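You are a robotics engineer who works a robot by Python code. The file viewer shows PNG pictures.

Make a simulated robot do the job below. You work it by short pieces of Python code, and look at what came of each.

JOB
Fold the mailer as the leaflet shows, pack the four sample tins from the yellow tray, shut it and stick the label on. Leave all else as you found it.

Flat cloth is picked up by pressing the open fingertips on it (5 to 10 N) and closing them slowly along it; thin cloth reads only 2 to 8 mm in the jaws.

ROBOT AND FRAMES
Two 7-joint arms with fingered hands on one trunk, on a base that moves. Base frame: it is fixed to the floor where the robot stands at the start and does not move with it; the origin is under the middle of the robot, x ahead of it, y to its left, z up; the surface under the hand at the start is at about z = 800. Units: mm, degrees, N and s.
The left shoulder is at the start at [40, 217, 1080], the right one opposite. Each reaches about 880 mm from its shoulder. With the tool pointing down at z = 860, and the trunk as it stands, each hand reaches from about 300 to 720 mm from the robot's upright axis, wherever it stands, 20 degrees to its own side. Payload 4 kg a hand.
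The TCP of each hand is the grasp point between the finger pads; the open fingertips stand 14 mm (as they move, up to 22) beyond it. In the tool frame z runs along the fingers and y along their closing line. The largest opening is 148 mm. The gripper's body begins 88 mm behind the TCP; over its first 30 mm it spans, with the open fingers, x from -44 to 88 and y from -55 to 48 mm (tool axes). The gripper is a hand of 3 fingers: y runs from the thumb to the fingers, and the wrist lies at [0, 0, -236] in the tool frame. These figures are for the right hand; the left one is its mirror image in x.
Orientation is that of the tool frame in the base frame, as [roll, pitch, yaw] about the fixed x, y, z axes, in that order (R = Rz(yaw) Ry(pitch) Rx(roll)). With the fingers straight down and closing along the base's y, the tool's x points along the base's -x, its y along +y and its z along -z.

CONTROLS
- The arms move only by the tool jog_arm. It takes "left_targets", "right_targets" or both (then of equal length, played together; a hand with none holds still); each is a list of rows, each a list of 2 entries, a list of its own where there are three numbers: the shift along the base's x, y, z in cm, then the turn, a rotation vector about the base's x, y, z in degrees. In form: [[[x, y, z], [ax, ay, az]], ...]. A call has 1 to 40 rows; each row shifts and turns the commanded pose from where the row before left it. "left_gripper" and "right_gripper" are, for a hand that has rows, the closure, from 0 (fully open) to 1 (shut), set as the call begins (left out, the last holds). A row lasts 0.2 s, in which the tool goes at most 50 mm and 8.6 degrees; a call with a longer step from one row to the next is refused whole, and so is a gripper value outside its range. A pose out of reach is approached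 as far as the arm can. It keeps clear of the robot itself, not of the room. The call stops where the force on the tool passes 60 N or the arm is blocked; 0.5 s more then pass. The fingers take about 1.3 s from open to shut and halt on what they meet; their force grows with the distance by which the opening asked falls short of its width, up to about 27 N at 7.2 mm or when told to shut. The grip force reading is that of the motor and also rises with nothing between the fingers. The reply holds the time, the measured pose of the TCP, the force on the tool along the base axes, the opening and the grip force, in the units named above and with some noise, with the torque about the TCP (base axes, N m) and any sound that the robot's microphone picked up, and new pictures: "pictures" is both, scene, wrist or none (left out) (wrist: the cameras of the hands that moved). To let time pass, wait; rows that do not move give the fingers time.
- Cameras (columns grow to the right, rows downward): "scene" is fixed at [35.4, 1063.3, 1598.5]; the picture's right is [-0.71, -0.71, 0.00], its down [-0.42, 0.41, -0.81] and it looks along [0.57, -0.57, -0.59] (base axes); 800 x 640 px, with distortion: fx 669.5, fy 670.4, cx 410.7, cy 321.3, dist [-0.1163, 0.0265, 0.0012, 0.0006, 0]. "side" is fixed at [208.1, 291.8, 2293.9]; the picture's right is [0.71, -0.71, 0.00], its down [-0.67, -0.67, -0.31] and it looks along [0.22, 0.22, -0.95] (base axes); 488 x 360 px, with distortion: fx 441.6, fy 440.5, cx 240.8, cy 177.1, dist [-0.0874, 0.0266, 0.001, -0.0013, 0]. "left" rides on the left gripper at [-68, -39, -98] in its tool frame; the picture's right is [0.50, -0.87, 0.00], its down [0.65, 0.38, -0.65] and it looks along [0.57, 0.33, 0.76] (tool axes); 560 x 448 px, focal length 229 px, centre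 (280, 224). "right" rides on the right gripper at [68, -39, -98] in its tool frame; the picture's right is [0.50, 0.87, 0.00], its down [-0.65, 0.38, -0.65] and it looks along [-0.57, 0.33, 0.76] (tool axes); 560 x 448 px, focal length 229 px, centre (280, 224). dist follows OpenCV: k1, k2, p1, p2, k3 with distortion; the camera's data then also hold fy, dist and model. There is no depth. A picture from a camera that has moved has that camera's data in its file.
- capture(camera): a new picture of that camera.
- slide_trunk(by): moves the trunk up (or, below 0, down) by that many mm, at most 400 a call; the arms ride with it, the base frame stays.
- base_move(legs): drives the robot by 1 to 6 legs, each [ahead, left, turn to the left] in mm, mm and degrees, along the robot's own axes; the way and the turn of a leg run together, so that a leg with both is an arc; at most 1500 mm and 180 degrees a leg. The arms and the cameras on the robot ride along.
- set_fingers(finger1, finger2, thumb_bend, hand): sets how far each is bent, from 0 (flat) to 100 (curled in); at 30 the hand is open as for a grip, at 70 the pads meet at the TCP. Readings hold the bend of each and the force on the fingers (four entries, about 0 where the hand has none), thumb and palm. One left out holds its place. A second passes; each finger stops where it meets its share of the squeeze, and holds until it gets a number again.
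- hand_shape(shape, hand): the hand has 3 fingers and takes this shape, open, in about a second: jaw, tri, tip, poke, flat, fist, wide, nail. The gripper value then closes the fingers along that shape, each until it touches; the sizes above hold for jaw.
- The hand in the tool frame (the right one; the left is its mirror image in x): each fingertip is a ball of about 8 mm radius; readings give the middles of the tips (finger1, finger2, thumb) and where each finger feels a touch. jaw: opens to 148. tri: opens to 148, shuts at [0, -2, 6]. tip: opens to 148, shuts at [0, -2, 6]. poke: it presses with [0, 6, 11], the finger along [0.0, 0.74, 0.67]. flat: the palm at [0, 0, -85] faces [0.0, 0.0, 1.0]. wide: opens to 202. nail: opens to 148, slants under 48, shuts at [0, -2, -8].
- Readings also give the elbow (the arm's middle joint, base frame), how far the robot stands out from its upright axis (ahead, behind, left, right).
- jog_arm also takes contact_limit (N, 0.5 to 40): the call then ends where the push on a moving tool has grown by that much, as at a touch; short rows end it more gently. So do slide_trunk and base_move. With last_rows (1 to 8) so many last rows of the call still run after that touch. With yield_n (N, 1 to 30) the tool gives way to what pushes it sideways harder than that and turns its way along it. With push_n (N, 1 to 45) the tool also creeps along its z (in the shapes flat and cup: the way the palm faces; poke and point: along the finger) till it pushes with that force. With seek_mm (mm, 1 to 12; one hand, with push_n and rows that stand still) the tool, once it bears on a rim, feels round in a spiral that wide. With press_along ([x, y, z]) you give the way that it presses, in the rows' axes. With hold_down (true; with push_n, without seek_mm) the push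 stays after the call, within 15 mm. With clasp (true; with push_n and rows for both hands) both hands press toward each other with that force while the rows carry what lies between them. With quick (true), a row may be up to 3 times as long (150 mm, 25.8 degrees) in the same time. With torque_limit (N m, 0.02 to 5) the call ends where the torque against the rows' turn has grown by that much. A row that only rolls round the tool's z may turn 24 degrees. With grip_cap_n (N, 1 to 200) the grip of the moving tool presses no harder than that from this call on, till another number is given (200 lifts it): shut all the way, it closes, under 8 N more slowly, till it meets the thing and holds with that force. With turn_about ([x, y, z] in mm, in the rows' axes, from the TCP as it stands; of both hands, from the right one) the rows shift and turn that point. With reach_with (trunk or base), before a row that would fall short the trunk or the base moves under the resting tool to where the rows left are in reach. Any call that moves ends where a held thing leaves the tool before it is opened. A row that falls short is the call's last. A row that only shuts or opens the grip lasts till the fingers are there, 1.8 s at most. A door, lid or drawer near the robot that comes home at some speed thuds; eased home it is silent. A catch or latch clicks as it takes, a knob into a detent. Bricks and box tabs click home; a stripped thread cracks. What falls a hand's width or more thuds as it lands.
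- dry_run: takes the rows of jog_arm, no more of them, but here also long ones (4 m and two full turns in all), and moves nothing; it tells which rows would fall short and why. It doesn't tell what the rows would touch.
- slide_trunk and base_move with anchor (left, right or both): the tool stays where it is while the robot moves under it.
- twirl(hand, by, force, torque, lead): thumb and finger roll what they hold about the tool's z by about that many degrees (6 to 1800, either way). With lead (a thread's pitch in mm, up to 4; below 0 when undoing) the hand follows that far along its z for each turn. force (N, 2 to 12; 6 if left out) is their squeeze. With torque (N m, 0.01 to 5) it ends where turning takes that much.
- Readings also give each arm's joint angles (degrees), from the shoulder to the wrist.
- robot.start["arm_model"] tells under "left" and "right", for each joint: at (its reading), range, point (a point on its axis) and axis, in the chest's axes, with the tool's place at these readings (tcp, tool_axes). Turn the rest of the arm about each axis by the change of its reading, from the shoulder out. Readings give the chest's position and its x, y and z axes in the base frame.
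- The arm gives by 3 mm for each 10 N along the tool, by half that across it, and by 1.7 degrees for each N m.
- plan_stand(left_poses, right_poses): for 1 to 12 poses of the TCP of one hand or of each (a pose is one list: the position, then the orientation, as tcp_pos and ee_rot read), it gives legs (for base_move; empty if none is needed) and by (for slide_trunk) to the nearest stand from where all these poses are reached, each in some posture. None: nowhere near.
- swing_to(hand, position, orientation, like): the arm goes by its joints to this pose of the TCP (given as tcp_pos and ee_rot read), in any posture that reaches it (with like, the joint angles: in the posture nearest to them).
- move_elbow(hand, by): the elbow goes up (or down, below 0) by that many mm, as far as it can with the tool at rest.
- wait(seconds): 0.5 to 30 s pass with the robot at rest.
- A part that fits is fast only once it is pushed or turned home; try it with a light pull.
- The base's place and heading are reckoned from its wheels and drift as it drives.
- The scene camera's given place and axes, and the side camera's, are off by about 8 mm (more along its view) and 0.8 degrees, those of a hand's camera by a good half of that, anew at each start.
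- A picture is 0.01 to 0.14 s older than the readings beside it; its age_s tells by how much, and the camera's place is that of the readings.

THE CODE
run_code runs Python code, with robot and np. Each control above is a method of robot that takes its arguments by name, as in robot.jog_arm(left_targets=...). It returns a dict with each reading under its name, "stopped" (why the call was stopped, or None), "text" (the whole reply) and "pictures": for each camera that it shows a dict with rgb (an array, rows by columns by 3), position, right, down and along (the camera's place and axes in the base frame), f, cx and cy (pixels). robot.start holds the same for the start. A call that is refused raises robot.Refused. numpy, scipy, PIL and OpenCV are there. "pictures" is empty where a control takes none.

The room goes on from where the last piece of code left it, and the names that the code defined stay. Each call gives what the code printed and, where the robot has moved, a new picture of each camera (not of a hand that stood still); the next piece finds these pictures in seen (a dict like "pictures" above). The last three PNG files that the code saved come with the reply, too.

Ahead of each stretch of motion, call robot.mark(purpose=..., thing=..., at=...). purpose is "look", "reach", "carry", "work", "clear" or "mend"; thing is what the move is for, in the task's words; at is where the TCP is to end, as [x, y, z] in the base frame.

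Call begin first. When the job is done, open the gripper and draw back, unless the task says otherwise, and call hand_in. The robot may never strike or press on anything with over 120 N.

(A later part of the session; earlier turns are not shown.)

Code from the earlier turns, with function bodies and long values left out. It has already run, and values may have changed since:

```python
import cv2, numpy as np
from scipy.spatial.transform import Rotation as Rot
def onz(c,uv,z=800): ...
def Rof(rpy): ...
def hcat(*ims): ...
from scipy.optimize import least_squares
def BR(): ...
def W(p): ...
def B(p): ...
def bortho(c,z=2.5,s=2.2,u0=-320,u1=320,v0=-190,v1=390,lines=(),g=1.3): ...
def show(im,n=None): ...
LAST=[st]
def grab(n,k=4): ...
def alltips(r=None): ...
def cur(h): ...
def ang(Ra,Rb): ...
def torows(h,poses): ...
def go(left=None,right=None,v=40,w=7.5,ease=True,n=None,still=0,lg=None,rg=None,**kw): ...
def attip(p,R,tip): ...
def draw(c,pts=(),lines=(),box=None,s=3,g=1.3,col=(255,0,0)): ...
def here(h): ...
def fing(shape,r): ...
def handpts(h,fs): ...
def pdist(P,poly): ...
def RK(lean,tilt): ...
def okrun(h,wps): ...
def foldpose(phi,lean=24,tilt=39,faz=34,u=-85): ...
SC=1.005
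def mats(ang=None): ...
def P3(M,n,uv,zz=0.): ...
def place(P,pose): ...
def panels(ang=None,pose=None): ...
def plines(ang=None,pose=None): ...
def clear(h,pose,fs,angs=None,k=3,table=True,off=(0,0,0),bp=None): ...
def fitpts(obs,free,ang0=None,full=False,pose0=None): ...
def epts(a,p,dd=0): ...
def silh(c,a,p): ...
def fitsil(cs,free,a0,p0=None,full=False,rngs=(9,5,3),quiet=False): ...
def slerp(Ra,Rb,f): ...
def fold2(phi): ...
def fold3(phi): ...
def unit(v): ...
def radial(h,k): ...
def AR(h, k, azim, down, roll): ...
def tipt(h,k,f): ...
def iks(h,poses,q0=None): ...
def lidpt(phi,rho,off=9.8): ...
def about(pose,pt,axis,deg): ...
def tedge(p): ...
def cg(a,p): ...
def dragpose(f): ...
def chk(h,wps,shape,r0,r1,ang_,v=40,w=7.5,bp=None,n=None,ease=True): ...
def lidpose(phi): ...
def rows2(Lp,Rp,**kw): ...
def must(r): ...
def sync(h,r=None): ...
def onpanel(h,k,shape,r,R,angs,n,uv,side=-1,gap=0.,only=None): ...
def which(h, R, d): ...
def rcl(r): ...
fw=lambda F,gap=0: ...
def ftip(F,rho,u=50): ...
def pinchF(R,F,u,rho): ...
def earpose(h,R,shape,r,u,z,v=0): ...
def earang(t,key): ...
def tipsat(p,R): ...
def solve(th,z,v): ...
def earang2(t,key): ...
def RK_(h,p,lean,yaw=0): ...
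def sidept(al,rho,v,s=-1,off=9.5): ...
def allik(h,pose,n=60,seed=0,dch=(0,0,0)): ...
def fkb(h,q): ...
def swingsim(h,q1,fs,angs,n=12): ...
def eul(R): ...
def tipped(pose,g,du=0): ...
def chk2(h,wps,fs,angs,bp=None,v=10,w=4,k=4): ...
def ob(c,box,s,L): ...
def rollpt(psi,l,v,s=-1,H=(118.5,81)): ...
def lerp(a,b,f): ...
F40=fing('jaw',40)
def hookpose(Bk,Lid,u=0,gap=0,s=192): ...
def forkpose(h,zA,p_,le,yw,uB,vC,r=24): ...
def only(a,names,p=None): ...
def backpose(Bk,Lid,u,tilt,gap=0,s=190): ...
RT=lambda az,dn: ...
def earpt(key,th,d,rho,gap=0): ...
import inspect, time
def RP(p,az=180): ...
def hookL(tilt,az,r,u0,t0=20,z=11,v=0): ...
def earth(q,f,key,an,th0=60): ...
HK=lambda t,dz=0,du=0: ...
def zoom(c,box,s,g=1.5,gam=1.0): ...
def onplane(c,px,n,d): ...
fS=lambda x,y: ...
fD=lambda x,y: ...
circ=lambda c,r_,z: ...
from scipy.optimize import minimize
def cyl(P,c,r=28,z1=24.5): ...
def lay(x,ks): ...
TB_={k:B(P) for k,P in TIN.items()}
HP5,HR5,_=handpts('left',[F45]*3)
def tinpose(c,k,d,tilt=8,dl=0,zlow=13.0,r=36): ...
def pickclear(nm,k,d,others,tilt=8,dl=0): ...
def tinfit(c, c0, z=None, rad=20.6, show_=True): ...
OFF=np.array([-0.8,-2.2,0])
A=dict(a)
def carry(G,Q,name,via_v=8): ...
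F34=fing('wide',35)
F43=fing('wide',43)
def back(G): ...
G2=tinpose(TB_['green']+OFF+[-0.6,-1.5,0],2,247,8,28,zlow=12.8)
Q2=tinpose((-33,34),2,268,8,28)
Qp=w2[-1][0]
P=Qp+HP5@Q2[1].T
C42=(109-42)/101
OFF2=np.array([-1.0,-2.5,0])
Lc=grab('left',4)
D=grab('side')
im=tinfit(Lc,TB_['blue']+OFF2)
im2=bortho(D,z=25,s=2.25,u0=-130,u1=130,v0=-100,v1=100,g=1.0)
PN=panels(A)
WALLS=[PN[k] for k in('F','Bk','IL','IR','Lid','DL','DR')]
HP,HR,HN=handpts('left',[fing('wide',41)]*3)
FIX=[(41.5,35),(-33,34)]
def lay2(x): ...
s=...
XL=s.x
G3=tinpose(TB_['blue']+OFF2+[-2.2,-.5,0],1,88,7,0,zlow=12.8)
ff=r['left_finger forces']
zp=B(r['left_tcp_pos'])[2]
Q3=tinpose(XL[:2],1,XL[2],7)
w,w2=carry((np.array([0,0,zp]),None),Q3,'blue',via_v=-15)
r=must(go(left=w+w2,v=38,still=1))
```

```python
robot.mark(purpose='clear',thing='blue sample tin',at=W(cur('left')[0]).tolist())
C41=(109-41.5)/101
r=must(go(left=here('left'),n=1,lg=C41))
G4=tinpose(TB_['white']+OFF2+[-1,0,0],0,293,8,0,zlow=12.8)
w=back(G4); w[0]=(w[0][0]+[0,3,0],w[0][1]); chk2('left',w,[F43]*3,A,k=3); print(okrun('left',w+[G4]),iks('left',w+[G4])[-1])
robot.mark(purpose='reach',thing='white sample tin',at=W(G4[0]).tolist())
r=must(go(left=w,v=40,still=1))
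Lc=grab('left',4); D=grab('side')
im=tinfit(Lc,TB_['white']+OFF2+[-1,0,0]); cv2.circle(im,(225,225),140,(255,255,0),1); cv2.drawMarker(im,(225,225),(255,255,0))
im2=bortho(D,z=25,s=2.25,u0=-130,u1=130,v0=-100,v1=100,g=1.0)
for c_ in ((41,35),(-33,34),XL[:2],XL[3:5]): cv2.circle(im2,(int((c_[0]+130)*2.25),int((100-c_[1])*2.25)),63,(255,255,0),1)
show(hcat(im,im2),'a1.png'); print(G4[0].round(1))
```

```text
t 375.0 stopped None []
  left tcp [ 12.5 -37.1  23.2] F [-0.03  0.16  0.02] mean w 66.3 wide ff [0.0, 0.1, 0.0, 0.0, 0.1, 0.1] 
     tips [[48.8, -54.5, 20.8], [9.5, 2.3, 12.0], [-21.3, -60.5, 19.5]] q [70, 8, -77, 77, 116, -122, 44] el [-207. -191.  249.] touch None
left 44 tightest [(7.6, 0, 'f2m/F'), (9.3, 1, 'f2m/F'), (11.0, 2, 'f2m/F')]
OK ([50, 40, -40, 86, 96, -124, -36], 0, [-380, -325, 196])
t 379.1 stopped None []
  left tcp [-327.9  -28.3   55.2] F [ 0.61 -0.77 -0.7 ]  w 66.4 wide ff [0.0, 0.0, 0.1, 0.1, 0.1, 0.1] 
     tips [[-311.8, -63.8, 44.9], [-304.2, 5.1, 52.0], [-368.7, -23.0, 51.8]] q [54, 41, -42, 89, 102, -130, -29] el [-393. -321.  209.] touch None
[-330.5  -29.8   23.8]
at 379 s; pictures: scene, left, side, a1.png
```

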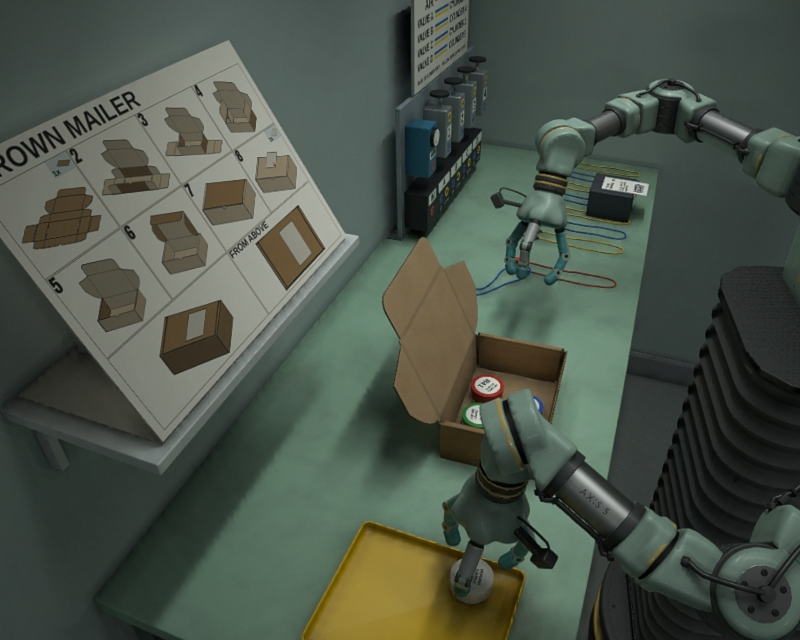

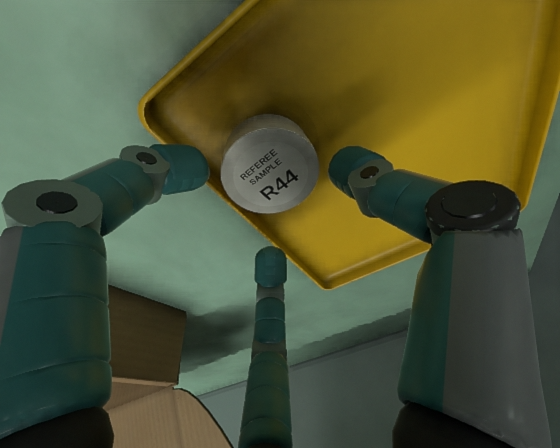

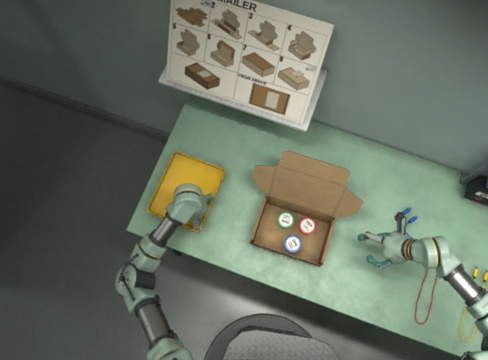

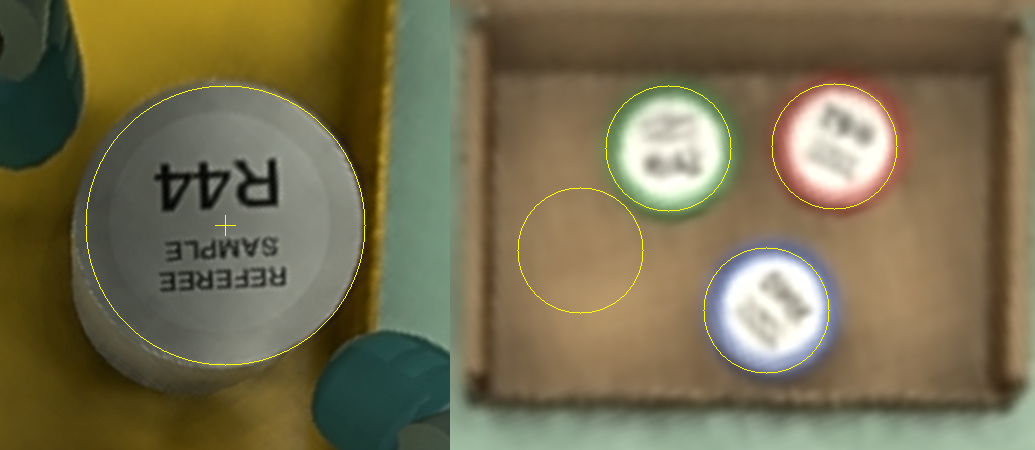

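```python
G4=tinpose(TB_['white']+OFF2+[-1.8-1.3,0.6-0.7,0],0,293,8,0,zlow=12.3)
r=must(go(left=[G4],v=13))
r=must(go(left=here('left'),n=1,lg=1.0,grip_cap_n=10))
ff=r['left_finger forces']; assert min(ff[0],ff[1],ff[4])>2, ff
zp=B(r['left_tcp_pos'])[2]; err=B(r['left_tcp_pos'])-cur('left')[0]; print('err',err.round(1))
Q4=tinpose((-72.5,-12.5),0,0,8); pl,Rl=cur('left'); R1=Q4[1]; Qp=np.array([Q4[0][0],Q4[0][1],pl[2]+1.0])
w=[(pl+[-1,0,22],Rl),(pl+[14,3,62],slerp(Rl,R1,.12)),(np.array([-215,-20,120.]),slerp(Rl,R1,.55)),(np.array([-135,-14,127.]),slerp(Rl,R1,.88)),(np.array([-85,-12,120.]),R1),(Qp+[3,0,75],R1),(Qp+[1,0,38],R1),(Qp+[0,0,8],R1),(Qp,R1)]
chk2('left',w,[F34]*3,A,k=5); print(okrun('left',w))
robot.mark(purpose='carry',thing='white sample tin',at=W(Qp).tolist())
r=must(go(left=w,v=34,still=1))
```

```text
t 380.2 stopped None []
  left tcp [-328.6  -30.2   23. ] F [ 0.1  0.4 -0.4]  w 66.4 wide ff [0.0, 0.0, 0.0, 0.0, 0.0, 0.0] 
     tips [[-312.5, -65.7, 12.7], [-304.9, 3.2, 19.8], [-369.4, -24.9, 19.6]] q [50, 40, -40, 87, 96, -126, -33] el [-383. -327.  196.] touch None
t 381.4 stopped None []
  left tcp [-328.5  -30.    22.9] F [-0.15  0.18 -0.13] mean w 52.3 wide ff [8.1, 9.1, 0.0, 0.0, 9.0, 0.0] 
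     tips [[-315.4, -59.5, 11.8], [-307.9, -2.8, 19.6], [-364.3, -25.7, 18.9]] q [50, 40, -40, 87, 96, -126, -34] el [-383. -329.  195.] touch [(0, [-319.0, -55.5, 12.6], [-3.5, 4.0, 0.8]), (1, [-312.3, -6.9, 18.1], [-4.5, -4.1, -1.5]), (2, [-357.3, -25.9, 19.6], [7.0, -0.2, 0.7])]
err [ 4.1 -0.1 -0.4]
left 41 tightest [(3.4, 40, 'f0tip/floor'), (7.5, 39, 'f1p/RL'), (9.3, 38, 'f1m/IL'), (10.3, 37, 'f1m/RL'), (11.2, 36, 'f1m/RL')]
OK
t 386.1 stopped None []
  left tcp [-67.3 -12.9  24. ] F [ 0.66 -0.46 -0.3 ]  w 52.3 wide ff [7.8, 9.5, 0.1, 0.0, 9.6, 0.1] 
     tips [[-35.0, -12.6, 12.9], [-84.1, 16.8, 20.6], [-85.3, -44.1, 20.0]] q [72, 15, -79, 82, 110, -124, 68] el [-247. -199.  256.] touch [(0, [-39.8, -13.8, 14.3], [-4.8, -1.2, 1.4]), (1, [-83.0, 12.3, 20.4], [1.1, -4.5, -0.2]), (2, [-81.7, -37.7, 20.2], [3.6, 6.5, 0.2])]
at 386 s; pictures: scene, left, side
```

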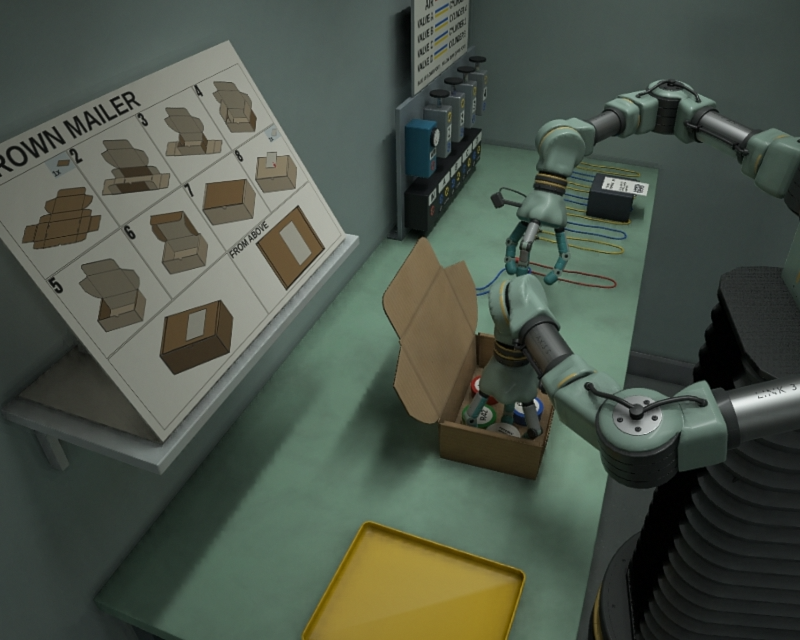

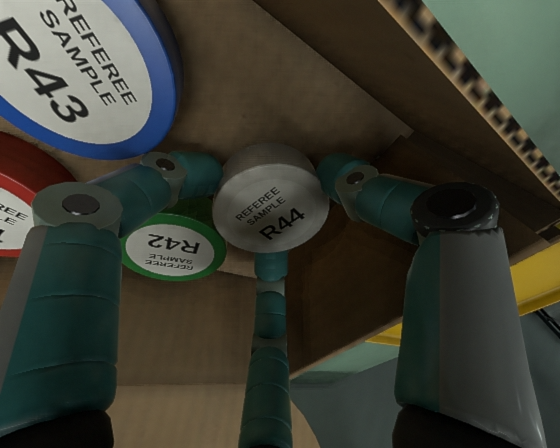

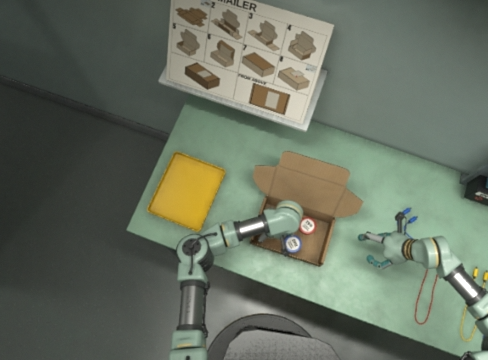

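```python
robot.mark(purpose='clear',thing='white sample tin',at=W(cur('left')[0]).tolist())
r=must(go(left=here('left'),n=1,lg=(109-40)/101,grip_cap_n=200))
S=grab('scene',6); D=grab('side',6)
a,p=fitsil([S,D],['Bk','Lid','F','DL','DR','T'],A,[0,0,0,0,0,0])
r=LAST[0]; Cx=np.array(r['chest axes']).T; ch=np.array(r['chest position'])
for h in ('left','right'):
    pts=fkb(h,r[h+'_joint angles'])[2]; print(h,pts.round().tolist())
print(np.linalg.norm(pts[3]-pts[1]),np.linalg.norm(pts[5]-pts[3]))
print('table edge',[B(onz(D,px,800)).round().tolist() for px in ((127,230),(300,300),(440,355))],'base',B([73.2,50.7,802]).round())
show(hcat(draw(S,alltips(),plines(a,p),(370,220,600,490),2.6,1.4),draw(D,alltips(),plines(a,p),(240,130,420,300),4.1,1.2)),'a1.png')
```

```text
t 387.2 stopped None []
  left tcp [-67.5 -12.8  24.3] F [-0.   -0.16 -0.17] mean w 62.8 wide ff [0.0, 0.1, 0.0, 0.0, 0.0, 0.0] 
     tips [[-29.2, -12.0, 12.6], [-87.5, 21.7, 21.1], [-88.5, -47.0, 21.3]] q [72, 15, -79, 82, 110, -124, 68] el [-247. -199.  256.] touch None
n [160, 265] med 0.38 pose [0.6 0.2 0.  0.  0.  0. ] {'F': 83.7, 'Bk': 86.2, 'DR': 12.1, 'Lid': -21.3, 'DL': -1.1, 'FL': 90.0, 'BL': 90.0, 'OL': 90.0, 'RL': 90.0, 'IL': 90.0, 'BRr': 90.0, 'FR': 90.0, 'OR': 90.0, 'RR': 90.0, 'IR': 90.0, 'T': -1.5}
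left [[-57.0, -513.0, 365.0], [-126.0, -525.0, 365.0], [-170.0, -430.0, 332.0], [-246.0, -196.0, 256.0], [-189.0, -122.0, 251.0], [-34.0, -15.0, 261.0], [-42.0, -15.0, 206.0]]
right [[232.0, -465.0, 364.0], [301.0, -454.0, 364.0], [385.0, -384.0, 370.0], [562.0, -197.0, 383.0], [507.0, -121.0, 374.0], [355.0, -11.0, 354.0], [327.0, -7.0, 307.0]]
366.51798570834677 279.44765373920944
table edge [[-534.0, -164.0, -2.0], [91.0, -203.0, -2.0], [568.0, -234.0, -2.0]] base [  95. -535.   -0.]
at 387 s; pictures: scene, left, side, a1.png
```

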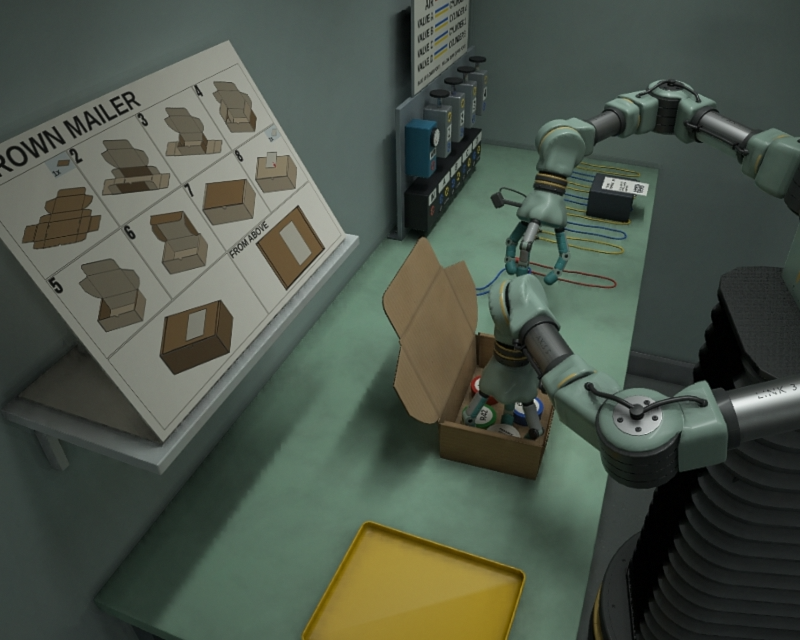

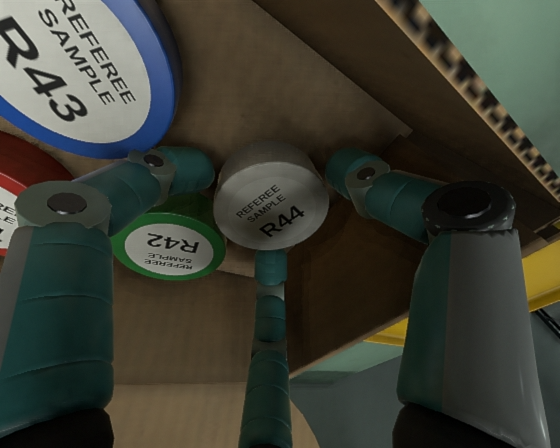

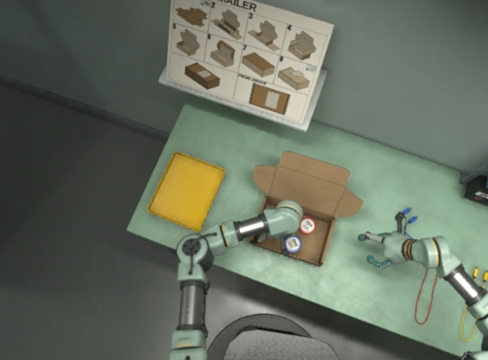

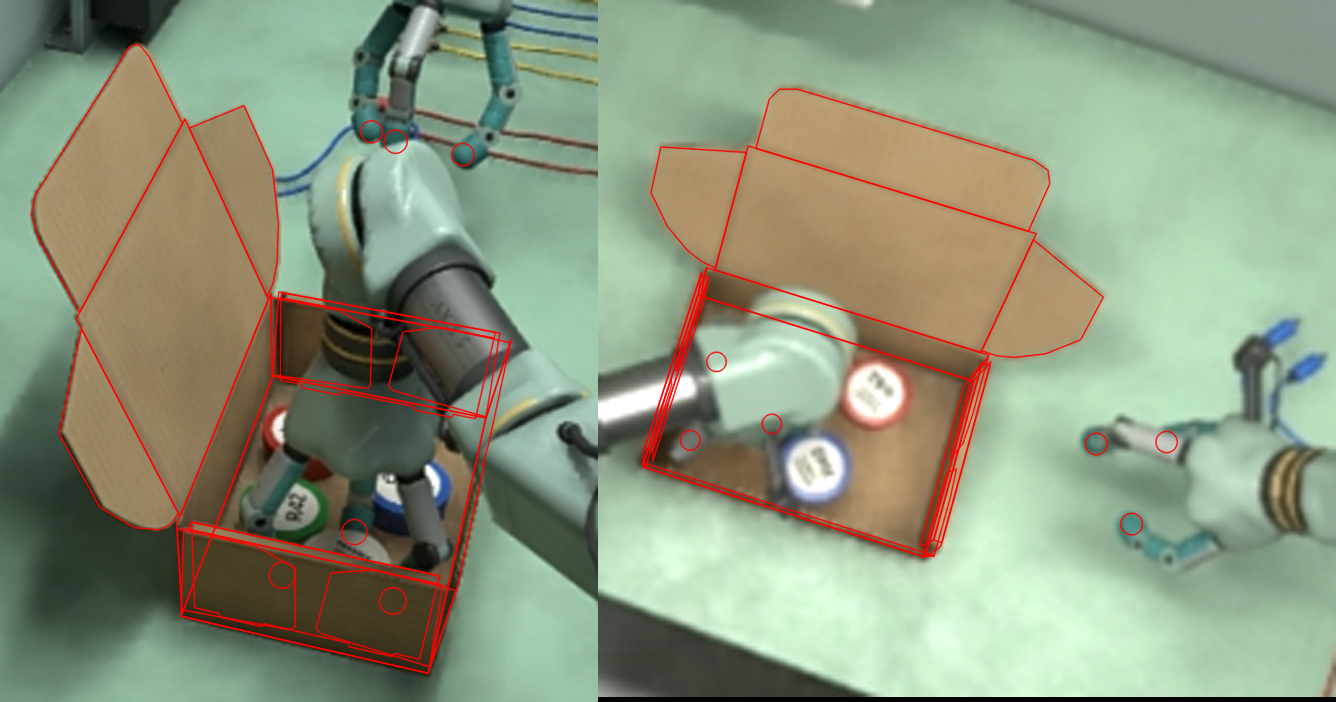

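```python
A=dict(a,T=0,DL=0); MM=np.diag([-1.,1,1])
mir=lambda q:(MM@q[0],MM@q[1]@MM)
SHO={'left':np.array([-126,-525,365.]),'right':np.array([301,-454,364.])}
def st(th,D_,T_,Bk=86.,DL=None): return dict(A,Bk=Bk,Lid=180-Bk-th,DR=D_,DL=D_ if DL is None else DL,T=T_)
def loc(an,n,P):  # flat coordinates and height over panel n
    M=mats(an); return (np.linalg.inv(M[n])@np.c_[np.atleast_2d(P)/SC,np.ones(len(np.atleast_2d(P)))].T).T[:,:3]
def solve(an,r,cons,q0,sh,wR=0.25,Rp=None,reach=615,margin=5.,extra=None,names=('Lid','T','DR','Bk','OR','RR','IR','F')):
    # right hand; cons: (finger, panel, (x,y) flat target, side, (wx,wy), gap)
    f=fing('jaw',r); P0,Rr,Nm=handpts('right',[f]*3); T0=np.array([tipt('right',k,f) for k in range(3)]); PP=panels(an); M=mats(an); Mi={n:np.linalg.inv(M[n]) for n in M}
    Rp=q0[1] if Rp is None else Rp; mg={n:np.full(len(P0),margin) for n in names}
    for k,n,uv,side,w_,gap in cons:
        mg[n][[x.startswith(f'f{k}') for x in Nm]]=min(margin,gap+1.0); mg[n][[x==f'f{k}tip' for x in Nm]]=gap-0.3
        for n2 in {'DR':['Lid'],'Lid':['DR','T'],'T':['Lid']}.get(n,[]): mg[n2][[x.startswith(f'f{k}') for x in Nm]]=min(margin,gap+0.5)
    def pose(x): return x[:3],Rot.from_rotvec(x[3:],degrees=True).as_matrix()@q0[1]
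    def F(x):
        p,R=pose(x); T=p+T0@R.T; P=p+P0@R.T; res=[]
        for k,n,uv,side,w_,gap in cons:
            l=(Mi[n]@np.r_[T[k]/SC,1])[:3]; res+=[3*(l[2]*side-10-gap),w_[0]*(l[0]-uv[0]),w_[1]*(l[1]-uv[1])]
        res=[np.array(res)]+[1.0*np.maximum(0,mg[n]-(pdist(P,PP[n])-Rr)) for n in names]
        res.append(wR*Rot.from_matrix(R@Rp.T).as_rotvec(degrees=True)); res.append([0.6*max(0,np.linalg.norm(p-236*R[:,2]-sh)-reach)])
        if extra: res.append(extra(p,R,T))
        return np.concatenate(res)
    s=least_squares(F,np.r_[q0[0],0,0,0],diff_step=None,x_scale=1.0,max_nfev=40); return pose(s.x)
def desc(h,q,an,r,k=4):
    f=fing('jaw',r); T=q[0]+np.array([tipt(h,j,f) for j in range(3)])@q[1].T; l=loc(an,'Lid',T); l=np.c_[np.abs(l[:,0])-110,l[:,1]-150.5,l[:,2]]
    w=q[0]-236*q[1][:,2]
    return f"tcp {q[0].round()} ax {q[1][:,2].round(2)} xsy {l.round().astype(int).tolist()} reach {np.linalg.norm(w-SHO[h]):.0f} {clear(h,q,[f]*3,an,k=k)}"
print(clear('right',attip(P3(mats(A),'Lid',(50,250),-10)[0],RP(90),tipt('right',2,F40)),[F40]*3,A,k=1))
# tuck flap, right hand from the side
t0=time.time(); q=(np.array([95,160,210.]),RP(12,165)); TK=[]
for th,T_,gap in ((115,0,3),(112,20,0),(109,42,0),(108,64,0),(108,86,0),(108,108,0)):
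    an=st(th,8,T_,DL=0)
    q=solve(an,40,[(2,'T',(84,297+52),-1,(.3,1),gap),(1,'Lid',(88,150.5+125),1,(.3,0.0),gap)],q,SHO['right'],wR=0.08,reach=600,margin=4)
    TK.append(q); print(T_,desc('right',q,an,40))
print(time.time()-t0); print(iks('right',TK))
```

```text
[('palm/T', -12.4)]
0 tcp [100. 165. 212.] ax [-0.99  0.16 -0.03] xsy [[-11, 144, -55], [-22, 135, 13], [-16, 199, -13]] reach 600 [('f2tip/T', 1.8), ('f2d/T', 2.0), ('f1tip/Lid', 3.1), ('f2m/T', 4.9)]
20 tcp [ 98. 153. 224.] ax [-1.    0.1  -0.02] xsy [[-15, 163, -50], [-21, 130, 10], [-19, 199, 8]] reach 600 [('f2d/T', -1.5), ('f2tip/T', -0.7), ('f1tip/Lid', 0.1), ('f2m/T', 1.0)]
42 tcp [ 93. 136. 232.] ax [-0.99  0.01 -0.17] xsy [[-22, 174, -39], [-18, 126, 10], [-30, 192, 27]] reach 595 [('f1p/DR', -0.4), ('f2m/T', -0.1), ('f1tip/Lid', 0.1), ('f2tip/T', 0.3)]
64 tcp [ 94. 122. 229.] ax [-0.99  0.1  -0.1 ] xsy [[-19, 176, -26], [-20, 118, 10], [-28, 178, 42]] reach 564 [('f1p/DR', -0.2), ('f1tip/Lid', 0.1), ('f2tip/T', 0.2), ('f2m/T', 0.3)]
86 tcp [ 96. 111. 217.] ax [-0.98  0.18 -0.01] xsy [[-14, 168, -16], [-22, 105, 10], [-26, 160, 51]] reach 544 [('f1p/DR', -0.1), ('f1tip/Lid', 0.1), ('f2tip/T', 0.1), ('f1m/DR', 0.9)]
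108 tcp [ 96. 104. 199.] ax [-0.98  0.19  0.01] xsy [[-13, 150, -14], [-22, 86, 10], [-26, 140, 53]] reach 539 [('f2tip/T', 0.0), ('f1p/DR', -0.0), ('f1tip/Lid', 0.1), ('f1m/DR', 1.0)]
1.543008804321289
[([67, 34, -67, 55, -38, 63, -92], 0, [432, -132, 248]), ([66, 34, -63, 55, -43, 69, -116], 0, [430, -132, 245]), ([71, 35, -66, 57, -52, 73, -129], 0, [433, -124, 273]), ([64, 39, -60, 70, -50, 60, -136], 0, [461, -147, 243]), ([55, 40, -54, 77, -48, 51, -144], 0, [473, -169, 209]), ([51, 40, -52, 78, -47, 49, -148], 0, [474, -179, 193])]
at 387 s; pictures: none, as the robot has not moved
```

```python
def dpath(sh,r,q,reach=620,verbose=True):
    out=[]
    for th,D_,Bk,w_,gap in ((115,0,86,50,2),(100,15,87,50,0),(92,32,88,49,0),(90,55,88,48,0),(88,76,88,47,0)):
        an=st(th,D_,55,Bk)
        q=solve(an,r,[(1,'DR',(110+w_,150.5+78),-1,(1,.3),gap)],q,sh,wR=0.12,reach=reach,margin=4); out.append((q,an))
    for th,Bk in ((85,89),(68,89),(52,89)):
        an=st(th,95,55,Bk)
        q=solve(an,r,[(1,'DR',(110+45,150.5+84),-1,(.7,.2),0),(0,'Lid',(93,150.5+118),-1,(.6,.05),0)],q,sh,wR=0.1,reach=reach,margin=3); out.append((q,an))
    if verbose:
        for q,an in out: print(round(180-an['Bk']-an['Lid']),an['DR'],desc('right',q,an,r,3),'| reachL',round(np.linalg.norm(q[0]-236*q[1][:,2]-sh)))
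    return out
q0=(np.array([160,160,175.]),RP(30,165))
print('present'); o1=dpath(np.array([126,-525,365.]),42,q0)
print('turned'); o2=dpath(np.array([150,-465,365.]),42,q0)
```

```text
present
115 0 tcp [180. 153. 166.] ax [-0.36  0.63 -0.69] xsy [[106, 108, -46], [50, 78, -11], [45, 145, -37]] reach 461 [('f1d/DR', -6.6), ('f1tip/DR', -6.1), ('f1m/DR', -0.4)] | reachL 548
100 15 tcp [161. 112. 190.] ax [-0.86  0.29 -0.41] xsy [[57, 126, -52], [53, 79, 3], [24, 145, 9]] reach 506 [('f1d/DR', -2.5), ('f1tip/DR', -1.2), ('f1m/DR', 0.1)] | reachL 620
92 32 tcp [155.  84. 191.] ax [-0.88  0.28 -0.39] xsy [[50, 118, -43], [47, 78, 17], [19, 145, 16]] reach 482 [('f1tip/DR', 0.1), ('f1d/DR', 1.0), ('f1m/DR', 2.6)] | reachL 597
90 55 tcp [144.  65. 190.] ax [-0.88  0.28 -0.39] xsy [[39, 115, -28], [36, 78, 34], [8, 145, 30]] reach 463 [('f1tip/DR', 0.1), ('f1d/DR', 6.6), ('f2tip/DR', 8.2)] | reachL 576
88 76 tcp [129.  53. 189.] ax [-0.88  0.28 -0.39] xsy [[25, 113, -20], [21, 78, 43], [-7, 144, 37]] reach 449 [('f1tip/DR', 0.0), ('f2m/T', 9.2), ('f2d/T', 10.0)] | reachL 559
85 95 tcp [101.  36. 192.] ax [-0.84  0.08 -0.53] xsy [[-17, 123, -10], [6, 84, 46], [-33, 144, 58]] reach 472 [('f1tip/DR', 0.0), ('f0tip/Lid', 0.1), ('f0d/Lid', 5.6)] | reachL 570
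68 95 tcp [103.   3. 176.] ax [-0.88  0.15 -0.45] xsy [[-17, 123, -10], [6, 84, 46], [-28, 147, 58]] reach 430 [('f0tip/Lid', 0.1), ('f1tip/DR', 0.1), ('f0d/Lid', 6.5)] | reachL 532
52 95 tcp [103. -33. 171.] ax [-0.89 -0.03 -0.45] xsy [[-24, 134, -10], [6, 111, 52], [-21, 178, 47]] reach 437 [('f2tip/T', -9.4), ('f2d/T', -1.6), ('f1tip/DR', 0.3)] | reachL 540
turned
115 0 tcp [159. 136. 181.] ax [-0.95  0.16 -0.28] xsy [[46, 145, -38], [52, 77, -12], [29, 131, 31]] reach 570 [('f1d/DR', 0.1), ('f1tip/DR', 1.2), ('f1m/DR', 1.6)] | reachL 621
100 15 tcp [158. 101. 194.] ax [-0.95  0.13 -0.28] xsy [[43, 137, -38], [51, 78, 3], [29, 140, 33]] reach 540 [('f1tip/DR', 0.1), ('f1d/DR', 0.9), ('f1m/DR', 2.8)] | reachL 593
92 32 tcp [154.  74. 195.] ax [-0.95  0.13 -0.28] xsy [[39, 130, -32], [47, 78, 17], [25, 144, 38]] reach 514 [('f1tip/DR', 0.1), ('f1d/DR', 4.7), ('f1m/DR', 7.1)] | reachL 567
90 55 tcp [142.  56. 194.] ax [-0.95  0.13 -0.28] xsy [[28, 129, -17], [36, 78, 34], [14, 145, 52]] reach 494 [('f1tip/DR', 0.1), ('f1d/DR', 9.7), ('f1m/DR', 13.5)] | reachL 546
88 76 tcp [128.  43. 193.] ax [-0.95  0.13 -0.28] xsy [[13, 127, -10], [21, 78, 43], [-1, 145, 59]] reach 481 [('f1tip/DR', 0.0), ('f0tip/Lid', 6.7), ('f0tip/DR', 6.7)] | reachL 529
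85 95 tcp [105.  36. 194.] ax [-0.91 -0.03 -0.42] xsy [[-17, 124, -10], [6, 84, 46], [-23, 149, 58]] reach 502 [('f0tip/Lid', 0.0), ('f1tip/DR', 0.0), ('f0d/Lid', 6.9)] | reachL 540
68 95 tcp [106.   4. 177.] ax [-0.92  0.01 -0.38] xsy [[-17, 123, -10], [6, 84, 46], [-18, 151, 57]] reach 466 [('f0tip/Lid', 0.1), ('f1tip/DR', 0.1), ('f0d/Lid', 7.9)] | reachL 508
52 95 tcp [108. -21. 153.] ax [-0.94  0.03 -0.34] xsy [[-17, 123, -10], [6, 84, 46], [-13, 153, 56]] reach 447 [('f0tip/Lid', 0.1), ('f1tip/DR', 0.1), ('f0d/Lid', 8.5)] | reachL 491
at 387 s; pictures: none, as the robot has not moved
```

```python
SHL=np.array([126,-525,365.]); RD=43
def above(an,k,m=6):   # finger k keeps to the outer side of the tuck flap's plane
    Mi=np.linalg.inv(mats(an)['T'])
    return lambda p,R,T:[max(0,(Mi@np.r_[T[k]/SC,1])[2]+10+m)]
def dpath(sh,r,q,reach=638,T0=55,verbose=True):
    out=[]
    for th,D_,Bk,w_,s_,gap in ((100,15,87,52,78,0),(92,32,88,50,78,0),(89,55,88,48,84,0)):
        an=st(th,D_,T0,Bk); q=solve(an,r,[(1,'DR',(110+w_,150.5+s_),-1,(1,.3),gap)],q,sh,wR=0.12,reach=reach,margin=4); out.append((q,an))
    an=st(115,0,T0,86); out.insert(0,(solve(an,r,[(1,'DR',(110+54,150.5+78),-1,(1,.3),1)],(out[0][0][0]+[2,28,-12],out[0][0][1]),sh,wR=0.12,reach=reach+3,margin=4),an))
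    an=st(87,76,T0,88); q=solve(an,r,[(1,'DR',(110+46,150.5+108),-1,(1,.5),0)],(q[0]+[-14,-10,28],q[1]),sh,wR=0.12,reach=reach,margin=4,extra=above(an,2)); out.append((q,an))
    for th,T_,D_,t_ in ((84,T0+6,94,46),(70,75,94,48),(55,92,94,51)):
        an=st(th,D_,T_,88)
        q=solve(an,r,[(1,'DR',(110+45,150.5+100),-1,(.4,.02),0),(0,'Lid',(93,150.5+122),-1,(.5,.05),0),(2,'T',(86,297+t_),-1,(.4,.4),0)],q,sh,wR=0.03,reach=reach,margin=3); out.append((q,an))
    for th,T_,t_ in ((43,94,52),(32,94,52),(22.5,94,49)):
        an=st(th,89,T_,86); q=(about(q,[0,81,74],[1,0,0],180-out[-1][1]['Bk']-out[-1][1]['Lid']-th))
        q=solve(an,r,[(0,'Lid',(91,150.5+115),-1,(.5,.05),0),(2,'T',(86,297+t_),-1,(.4,.6),0)],q,sh,wR=0.03,reach=reach,margin=3,extra=lambda p,R,T:[max(0,136-T[1,0])]); out.append((q,an))
    for th,T_ in ((16,86),(8,83),(-1,83)):
        an=st(th,89,T_,85)
        q=solve(an,r,[(0,'Lid',(88,150.5+115),-1,(.5,.15),0)],q,sh,wR=0.1,reach=reach,margin=6,extra=lambda p,R,T:[max(0,136-T[1,0]),max(0,T[1,2]*-1+16)]); out.append((q,an))
    if verbose:
        for q,an in out: print(round(180-an['Bk']-an['Lid']),an['DR'],an['T'],desc('right',q,an,r,4),'|',round(np.linalg.norm(q[0]-236*q[1][:,2]-sh)))
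    return out
o1=dpath(SHL,RD,o1[1][0])
K=[q for q,_ in o1]
print(iks('right',K)); pl,Rl=cur('left'); L0=mir(K[0])
print(ang(Rl,L0[1])); print(iks('left',[(np.array([-70,0,120.]),slerp(Rl,L0[1],.2)),(np.array([-170,40,160.]),slerp(Rl,L0[1],.6))]+[mir(q) for q in K]))
```

```text
115 0 55 tcp [158. 125. 183.] ax [-0.91  0.28 -0.32] xsy [[45, 151, -19], [55, 78, -11], [24, 117, 44]] reach 527 [('f1tip/DR', -0.3), ('f1d/DR', -0.0), ('f1m/DR', 3.3), ('f0tip/DR', 21.8)] | 641
100 15 55 tcp [156. 105. 193.] ax [-0.9   0.19 -0.39] xsy [[45, 133, -45], [53, 78, 4], [22, 142, 25]] reach 524 [('f1tip/DR', -0.3), ('f1d/DR', -0.2), ('f1m/DR', 2.9), ('f2tip/DR', 11.5)] | 638
92 32 55 tcp [151.  79. 194.] ax [-0.9   0.19 -0.39] xsy [[40, 126, -38], [48, 78, 18], [16, 144, 30]] reach 497 [('f1tip/DR', 0.1), ('f1d/DR', 3.3), ('f1m/DR', 5.9), ('f2tip/DR', 12.0)] | 612
89 55 55 tcp [139.  59. 199.] ax [-0.9   0.19 -0.39] xsy [[28, 129, -25], [36, 84, 34], [4, 151, 42]] reach 476 [('f1tip/DR', 0.1), ('f1d/DR', 8.7), ('f1m/DR', 12.1), ('f2tip/T', 13.2)] | 588
87 76 55 tcp [134.  59. 216.] ax [-0.94  0.2  -0.27] xsy [[29, 130, -29], [21, 110, 42], [5, 180, 21]] reach 477 [('f1tip/DR', 0.1), ('f2tip/T', 8.7), ('f1d/DR', 11.1), ('f1m/DR', 15.6)] | 591
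84 94 61 tcp [104.  36. 215.] ax [-0.9  -0.2  -0.39] xsy [[-17, 126, -10], [6, 116, 60], [-26, 180, 40]] reach 539 [('f2tip/T', 0.0), ('f1tip/DR', 0.1), ('f0tip/Lid', 0.4), ('f0tip/DR', 8.4)] | 639
70 94 75 tcp [104.   5. 191.] ax [-0.9  -0.09 -0.42] xsy [[-19, 124, -10], [6, 102, 56], [-23, 170, 48]] reach 486 [('f2tip/T', 0.0), ('f1tip/DR', 0.1), ('f0tip/Lid', 0.3), ('f0d/Lid', 9.1)] | 588
55 94 92 tcp [104. -18. 159.] ax [-0.9   0.13 -0.41] xsy [[-18, 122, -10], [7, 87, 50], [-23, 155, 56]] reach 420 [('f2tip/T', 0.1), ('f1tip/DR', 0.1), ('f0tip/Lid', 0.2), ('f0d/Lid', 7.8)] | 525
43 89 94 tcp [109. -30. 140.] ax [-0.68  0.23 -0.69] xsy [[-19, 114, -10], [25, 98, 47], [-24, 153, 53]] reach 376 [('f0tip/Lid', 0.1), ('f2tip/T', 0.1), ('f0d/Lid', 10.3), ('f0tip/DR', 11.5)] | 468
32 89 94 tcp [109. -40. 118.] ax [-0.68  0.36 -0.64] xsy [[-19, 113, -10], [25, 98, 47], [-24, 153, 53]] reach 344 [('f0tip/Lid', 0.1), ('f2tip/T', 0.1), ('f1tip/OR', 9.4), ('f1tip/RR', 9.4)] | 436
22 89 94 tcp [109. -44.  97.] ax [-0.68  0.42 -0.6 ] xsy [[-19, 109, -10], [25, 98, 48], [-24, 153, 50]] reach 337 [('f0tip/Lid', 0.1), ('f2tip/T', 0.1), ('f2tip/F', 4.9), ('f1tip/OR', 5.9)] | 427
16 89 86 tcp [108. -58.  92.] ax [-0.66  0.33 -0.68] xsy [[-22, 117, -10], [25, 119, 47], [-24, 173, 38]] reach 339 [('f0tip/Lid', 0.1), ('f2tip/F', 5.9), ('f1tip/OR', 6.0), ('f1tip/FR', 8.5)] | 427
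8 89 83 tcp [108. -63.  77.] ax [-0.66  0.31 -0.69] xsy [[-22, 117, -10], [25, 128, 46], [-24, 180, 28]] reach 343 [('f0tip/Lid', 0.0), ('f2tip/F', 6.0), ('f1tip/OR', 6.0), ('f1tip/FR', 8.5)] | 430
-1 89 83 tcp [108. -64.  59.] ax [-0.66  0.31 -0.69] xsy [[-22, 115, -10], [25, 134, 44], [-24, 184, 18]] reach 349 [('f0tip/Lid', 0.1), ('f1tip/OR', 6.0), ('f1tip/FR', 8.5), ('f2tip/F', 8.9)] | 435
[([66, 50, -69, 82, -58, 44, -140], 0, [522, -177, 267]), ([73, 51, -76, 83, -58, 50, -120], 0, [525, -171, 296]), ([73, 54, -77, 91, -59, 45, -114], 0, [539, -183, 298]), ([74, 55, -79, 97, -61, 40, -108], 0, [545, -187, 303]), ([70, 56, -76, 97, -49, 37, -95], 0, [547, -192, 290]), ([79, 44, -81, 78, -55, 73, -112], 0, [484, -141, 313]), ([73, 50, -78, 94, -60, 57, -122], 0, [519, -167, 295]), ([68, 57, -80, 111, -73, 31, -122], 0, [551, -199, 281]), ([87, 53, -98, 121, -116, 43, -81], 0, [532, -170, 345]), ([79, 54, -97, 128, -145, 43, -67], 0, [539, -179, 315]), ([73, 55, -95, 130, -160, 45, -63], 0, [541, -187, 289]), ([78, 53, -99, 129, -149, 46, -67], 0, [534, -176, 306]), ([76, 53, -99, 128, -149, 45, -66], 0, [532, -177, 299]), ([73, 52, -100, 127, -151, 43, -66], 0, [531, -179, 287])]
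104.92582895111155
[([79, 20, -72, 77, 127, -122, 71], 0, [-278, -197, 306]), ([75, 30, -57, 53, 144, -115, 62], 0, [-336, -233, 295]), ([72, 21, -46, 25, 153, -102, 59], 0, [-291, -209, 280]), ([75, 23, -52, 29, 156, -107, 85], 0, [-301, -211, 292]), ([69, 31, -52, 49, 153, -98, 89], 0, [-340, -244, 267]), ([66, 34, -51, 60, 151, -92, 92], 0, [-359, -264, 257]), ([66, 35, -54, 59, 160, -89, 110], 0, [-361, -266, 256]), ([74, 14, -30, 29, 161, -147, 135], 0, [-258, -191, 291]), ([58, 19, -17, 60, 150, -138, 121], 0, [-285, -237, 203]), ([41, 15, 0, 83, 135, -135, 102], 0, [-260, -287, 121]), ([41, 18, -7, 99, 123, -138, 110], 0, [-273, -295, 120]), ([32, 11, 3, 107, 115, -138, 98], 0, [-234, -326, 77]), ([27, 6, 9, 109, 110, -139, 88], 0, [-201, -343, 56]), ([29, 12, 2, 109, 115, -140, 98], 0, [-233, -343, 66]), ([27, 11, 2, 109, 114, -140, 97], 0, [-231, -350, 61]), ([25, 9, 4, 107, 112, -141, 93], 0, [-217, -356, 53])]
at 387 s; pictures: none, as the robot has not moved
```

```python
sync('left'); sync('right'); pl,Rl=cur('left'); pr,Rr_=cur('right')
T0p=TK[0]; ax=T0p[1][:,2]; Trb=about(T0p,T0p[0],ax,0)
for sg in (-12,12):
    Trb=about(T0p,T0p[0],ax,sg); print(sg,desc('right',Trb,A,40,3))
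```

```text
-12 tcp [100. 165. 212.] ax [-0.99  0.16 -0.03] xsy [[-11, 152, -57], [-22, 129, 7], [-17, 197, -5]] reach 600 [('f2tip/T', -7.0), ('f2d/T', -6.1), ('f1tip/Lid', -2.6)]
12 tcp [100. 165. 212.] ax [-0.99  0.16 -0.03] xsy [[-12, 137, -51], [-23, 143, 17], [-14, 199, -21]] reach 600 [('f1tip/Lid', 7.4), ('f1tip/T', 7.8), ('palm/DR', 8.1)]
at 387 s; pictures: none, as the robot has not moved
```

```python
Trb=about(T0p,T0p[0],ax,12)
wr=[(np.array([238,85,190.]),slerp(Rr_,Trb[1],.55)),(Trb[0]-ax*105,slerp(Rr_,Trb[1],.9)),(Trb[0]-ax*60,Trb[1]),(Trb[0]-ax*8,about(T0p,T0p[0],ax,10)[1]),about(T0p,T0p[0],ax,4)]
chk2('right',wr,[F40]*3,A,k=5); print(okrun('right',wr+TK[1:]),iks('right',wr)[-1])
FD=fing('jaw',RD); L0=mir(K[0]); axL=L0[1][:,2]
preL=(L0[0]+[-26,-6,4],L0[1])
wl=[(pl+[0,0,35],Rl),(np.array([-70,-10,105.]),Rl),(np.array([-125,5,140.]),slerp(Rl,L0[1],.25)),(np.array([-195,60,170.]),slerp(Rl,L0[1],.7)),(preL[0]+[-10,-22,0],L0[1])]
chk2('left',wl+[preL,(L0[0]+[-12,1,0],L0[1]),L0],[FD]*3,A,k=6)
print(okrun('left',wl+[preL,L0]+[mir(q) for q in K[1:]])); print(okrun('right',wr+TK[1:]+K))
print(robot.dry_run(left_targets=torows('left',wl+[preL,L0])[0])['text'][:600])
```

```text
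right 28 tightest [(4.7, 27, 'f1tip/Lid'), (6.9, 26, 'f1tip/Lid'), (8.6, 25, 'f2tip/T'), (10.3, 24, 'f1tip/DR'), (10.5, 23, 'f1tip/DR')]
OK ([69, 35, -72, 55, -32, 62, -91], 0, [435, -130, 257])
left 40 tightest [(-0.2, 39, 'f1tip/DL'), (2.2, 38, 'f1tip/DL'), (3.3, 37, 'f1tip/DL'), (7.2, 0, 'f2p/F'), (8.5, 36, 'f1tip/DL'), (10.7, 1, 'f1m/IL')]
OK
OK
every row is in reach
left fingertips at the last pose, as now bent (base frame): [[572.0, 596.0, 1004.0], [537.0, 589.0, 946.0], [523.0, 549.0, 1000.0]]
at 387 s; pictures: scene, side
```

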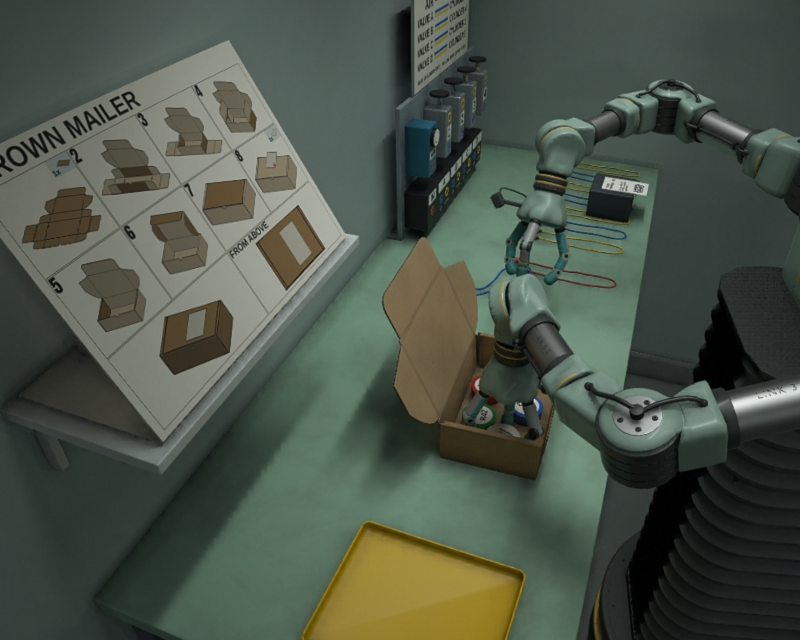

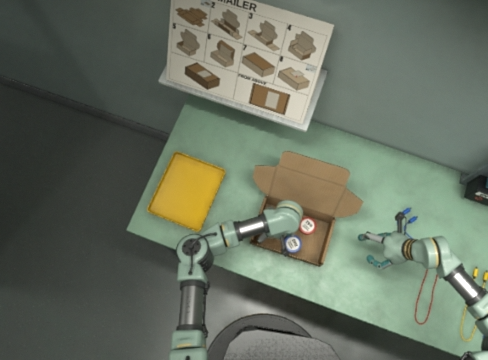

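```python
CL43=(109-RD)/101
robot.mark(purpose='reach',thing='tuck flap (right hand) and left dust flap (left hand) of the lid',at=W(T0p[0]).tolist())
r=must(go(left=wl,right=wr[:3],v=36,lg=(109-41)/101,rg=rcl(40),still=1))
S=grab('scene'); D=grab('side'); Rc=grab('right'); Lc=grab('left')
a,p=fitsil([S,D],['Bk','Lid','F','DL','DR','T'],A,[0,0,0,0,0,0])
show(hcat(draw(Rc,alltips(),only(a,['Lid','T','DR'],p),None,1.5,1.3),draw(Lc,alltips(),only(a,['Lid','T','DL'],p),None,1.5,1.3)),'a1.png')
print(desc('right',(B(r['right_tcp_pos']),BR().T@Rof(r['right_ee_rot'])),a,40), cur('right')[0])
```

```text
t 392.6 stopped None []
  left tcp [-193.8   96.4  187.1] F [-0.43  0.68  0.1 ]  w 65.3 wide ff [0.0, 0.0, 0.0, 0.0, 0.0, 0.0] 
     tips [[-190.8, 133.4, 206.7], [-200.5, 96.6, 146.4], [-171.3, 64.4, 202.1]] q [65, 27, -30, 40, 144, -107, 70] el [-330. -243.  247.] touch None
  right tcp [158.6 155.1 214.3] F [ 0.12 -0.85 -0.4 ]  w 64.2 jaw ff [0.0, 0.0, 0.1, 0.0, 0.0, 0.0] 
     tips [[156.3, 175.6, 180.1], [146.5, 115.9, 213.6], [154.4, 175.3, 249.1]] q [68, 42, -71, 58, -33, 68, -85] el [ 473. -155.  264.] touch None
n [169, 314] med 0.59 pose [ 0.3 -0.6  0.   0.   0.  -0. ] {'F': 84.2, 'Bk': 85.4, 'DR': 12.9, 'Lid': -20.8, 'DL': 0.2, 'FL': 90.0, 'BL': 90.0, 'OL': 90.0, 'RL': 90.0, 'IL': 90.0, 'BRr': 90.0, 'FR': 90.0, 'OR': 90.0, 'RR': 90.0, 'IR': 90.0, 'T': -0.4}
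tcp [159. 155. 214.] ax [-0.99  0.15 -0.03] xsy [[46, 134, -39], [36, 140, 29], [44, 196, -10]] reach 597 [('f1tip/DR', 14.6), ('f1d/DR', 19.5), ('f1m/DR', 21.0), ('f1tip/Lid', 36.1)] [159.28 155.52 214.19]
at 393 s; pictures: scene, right, left, side, a1.png
```

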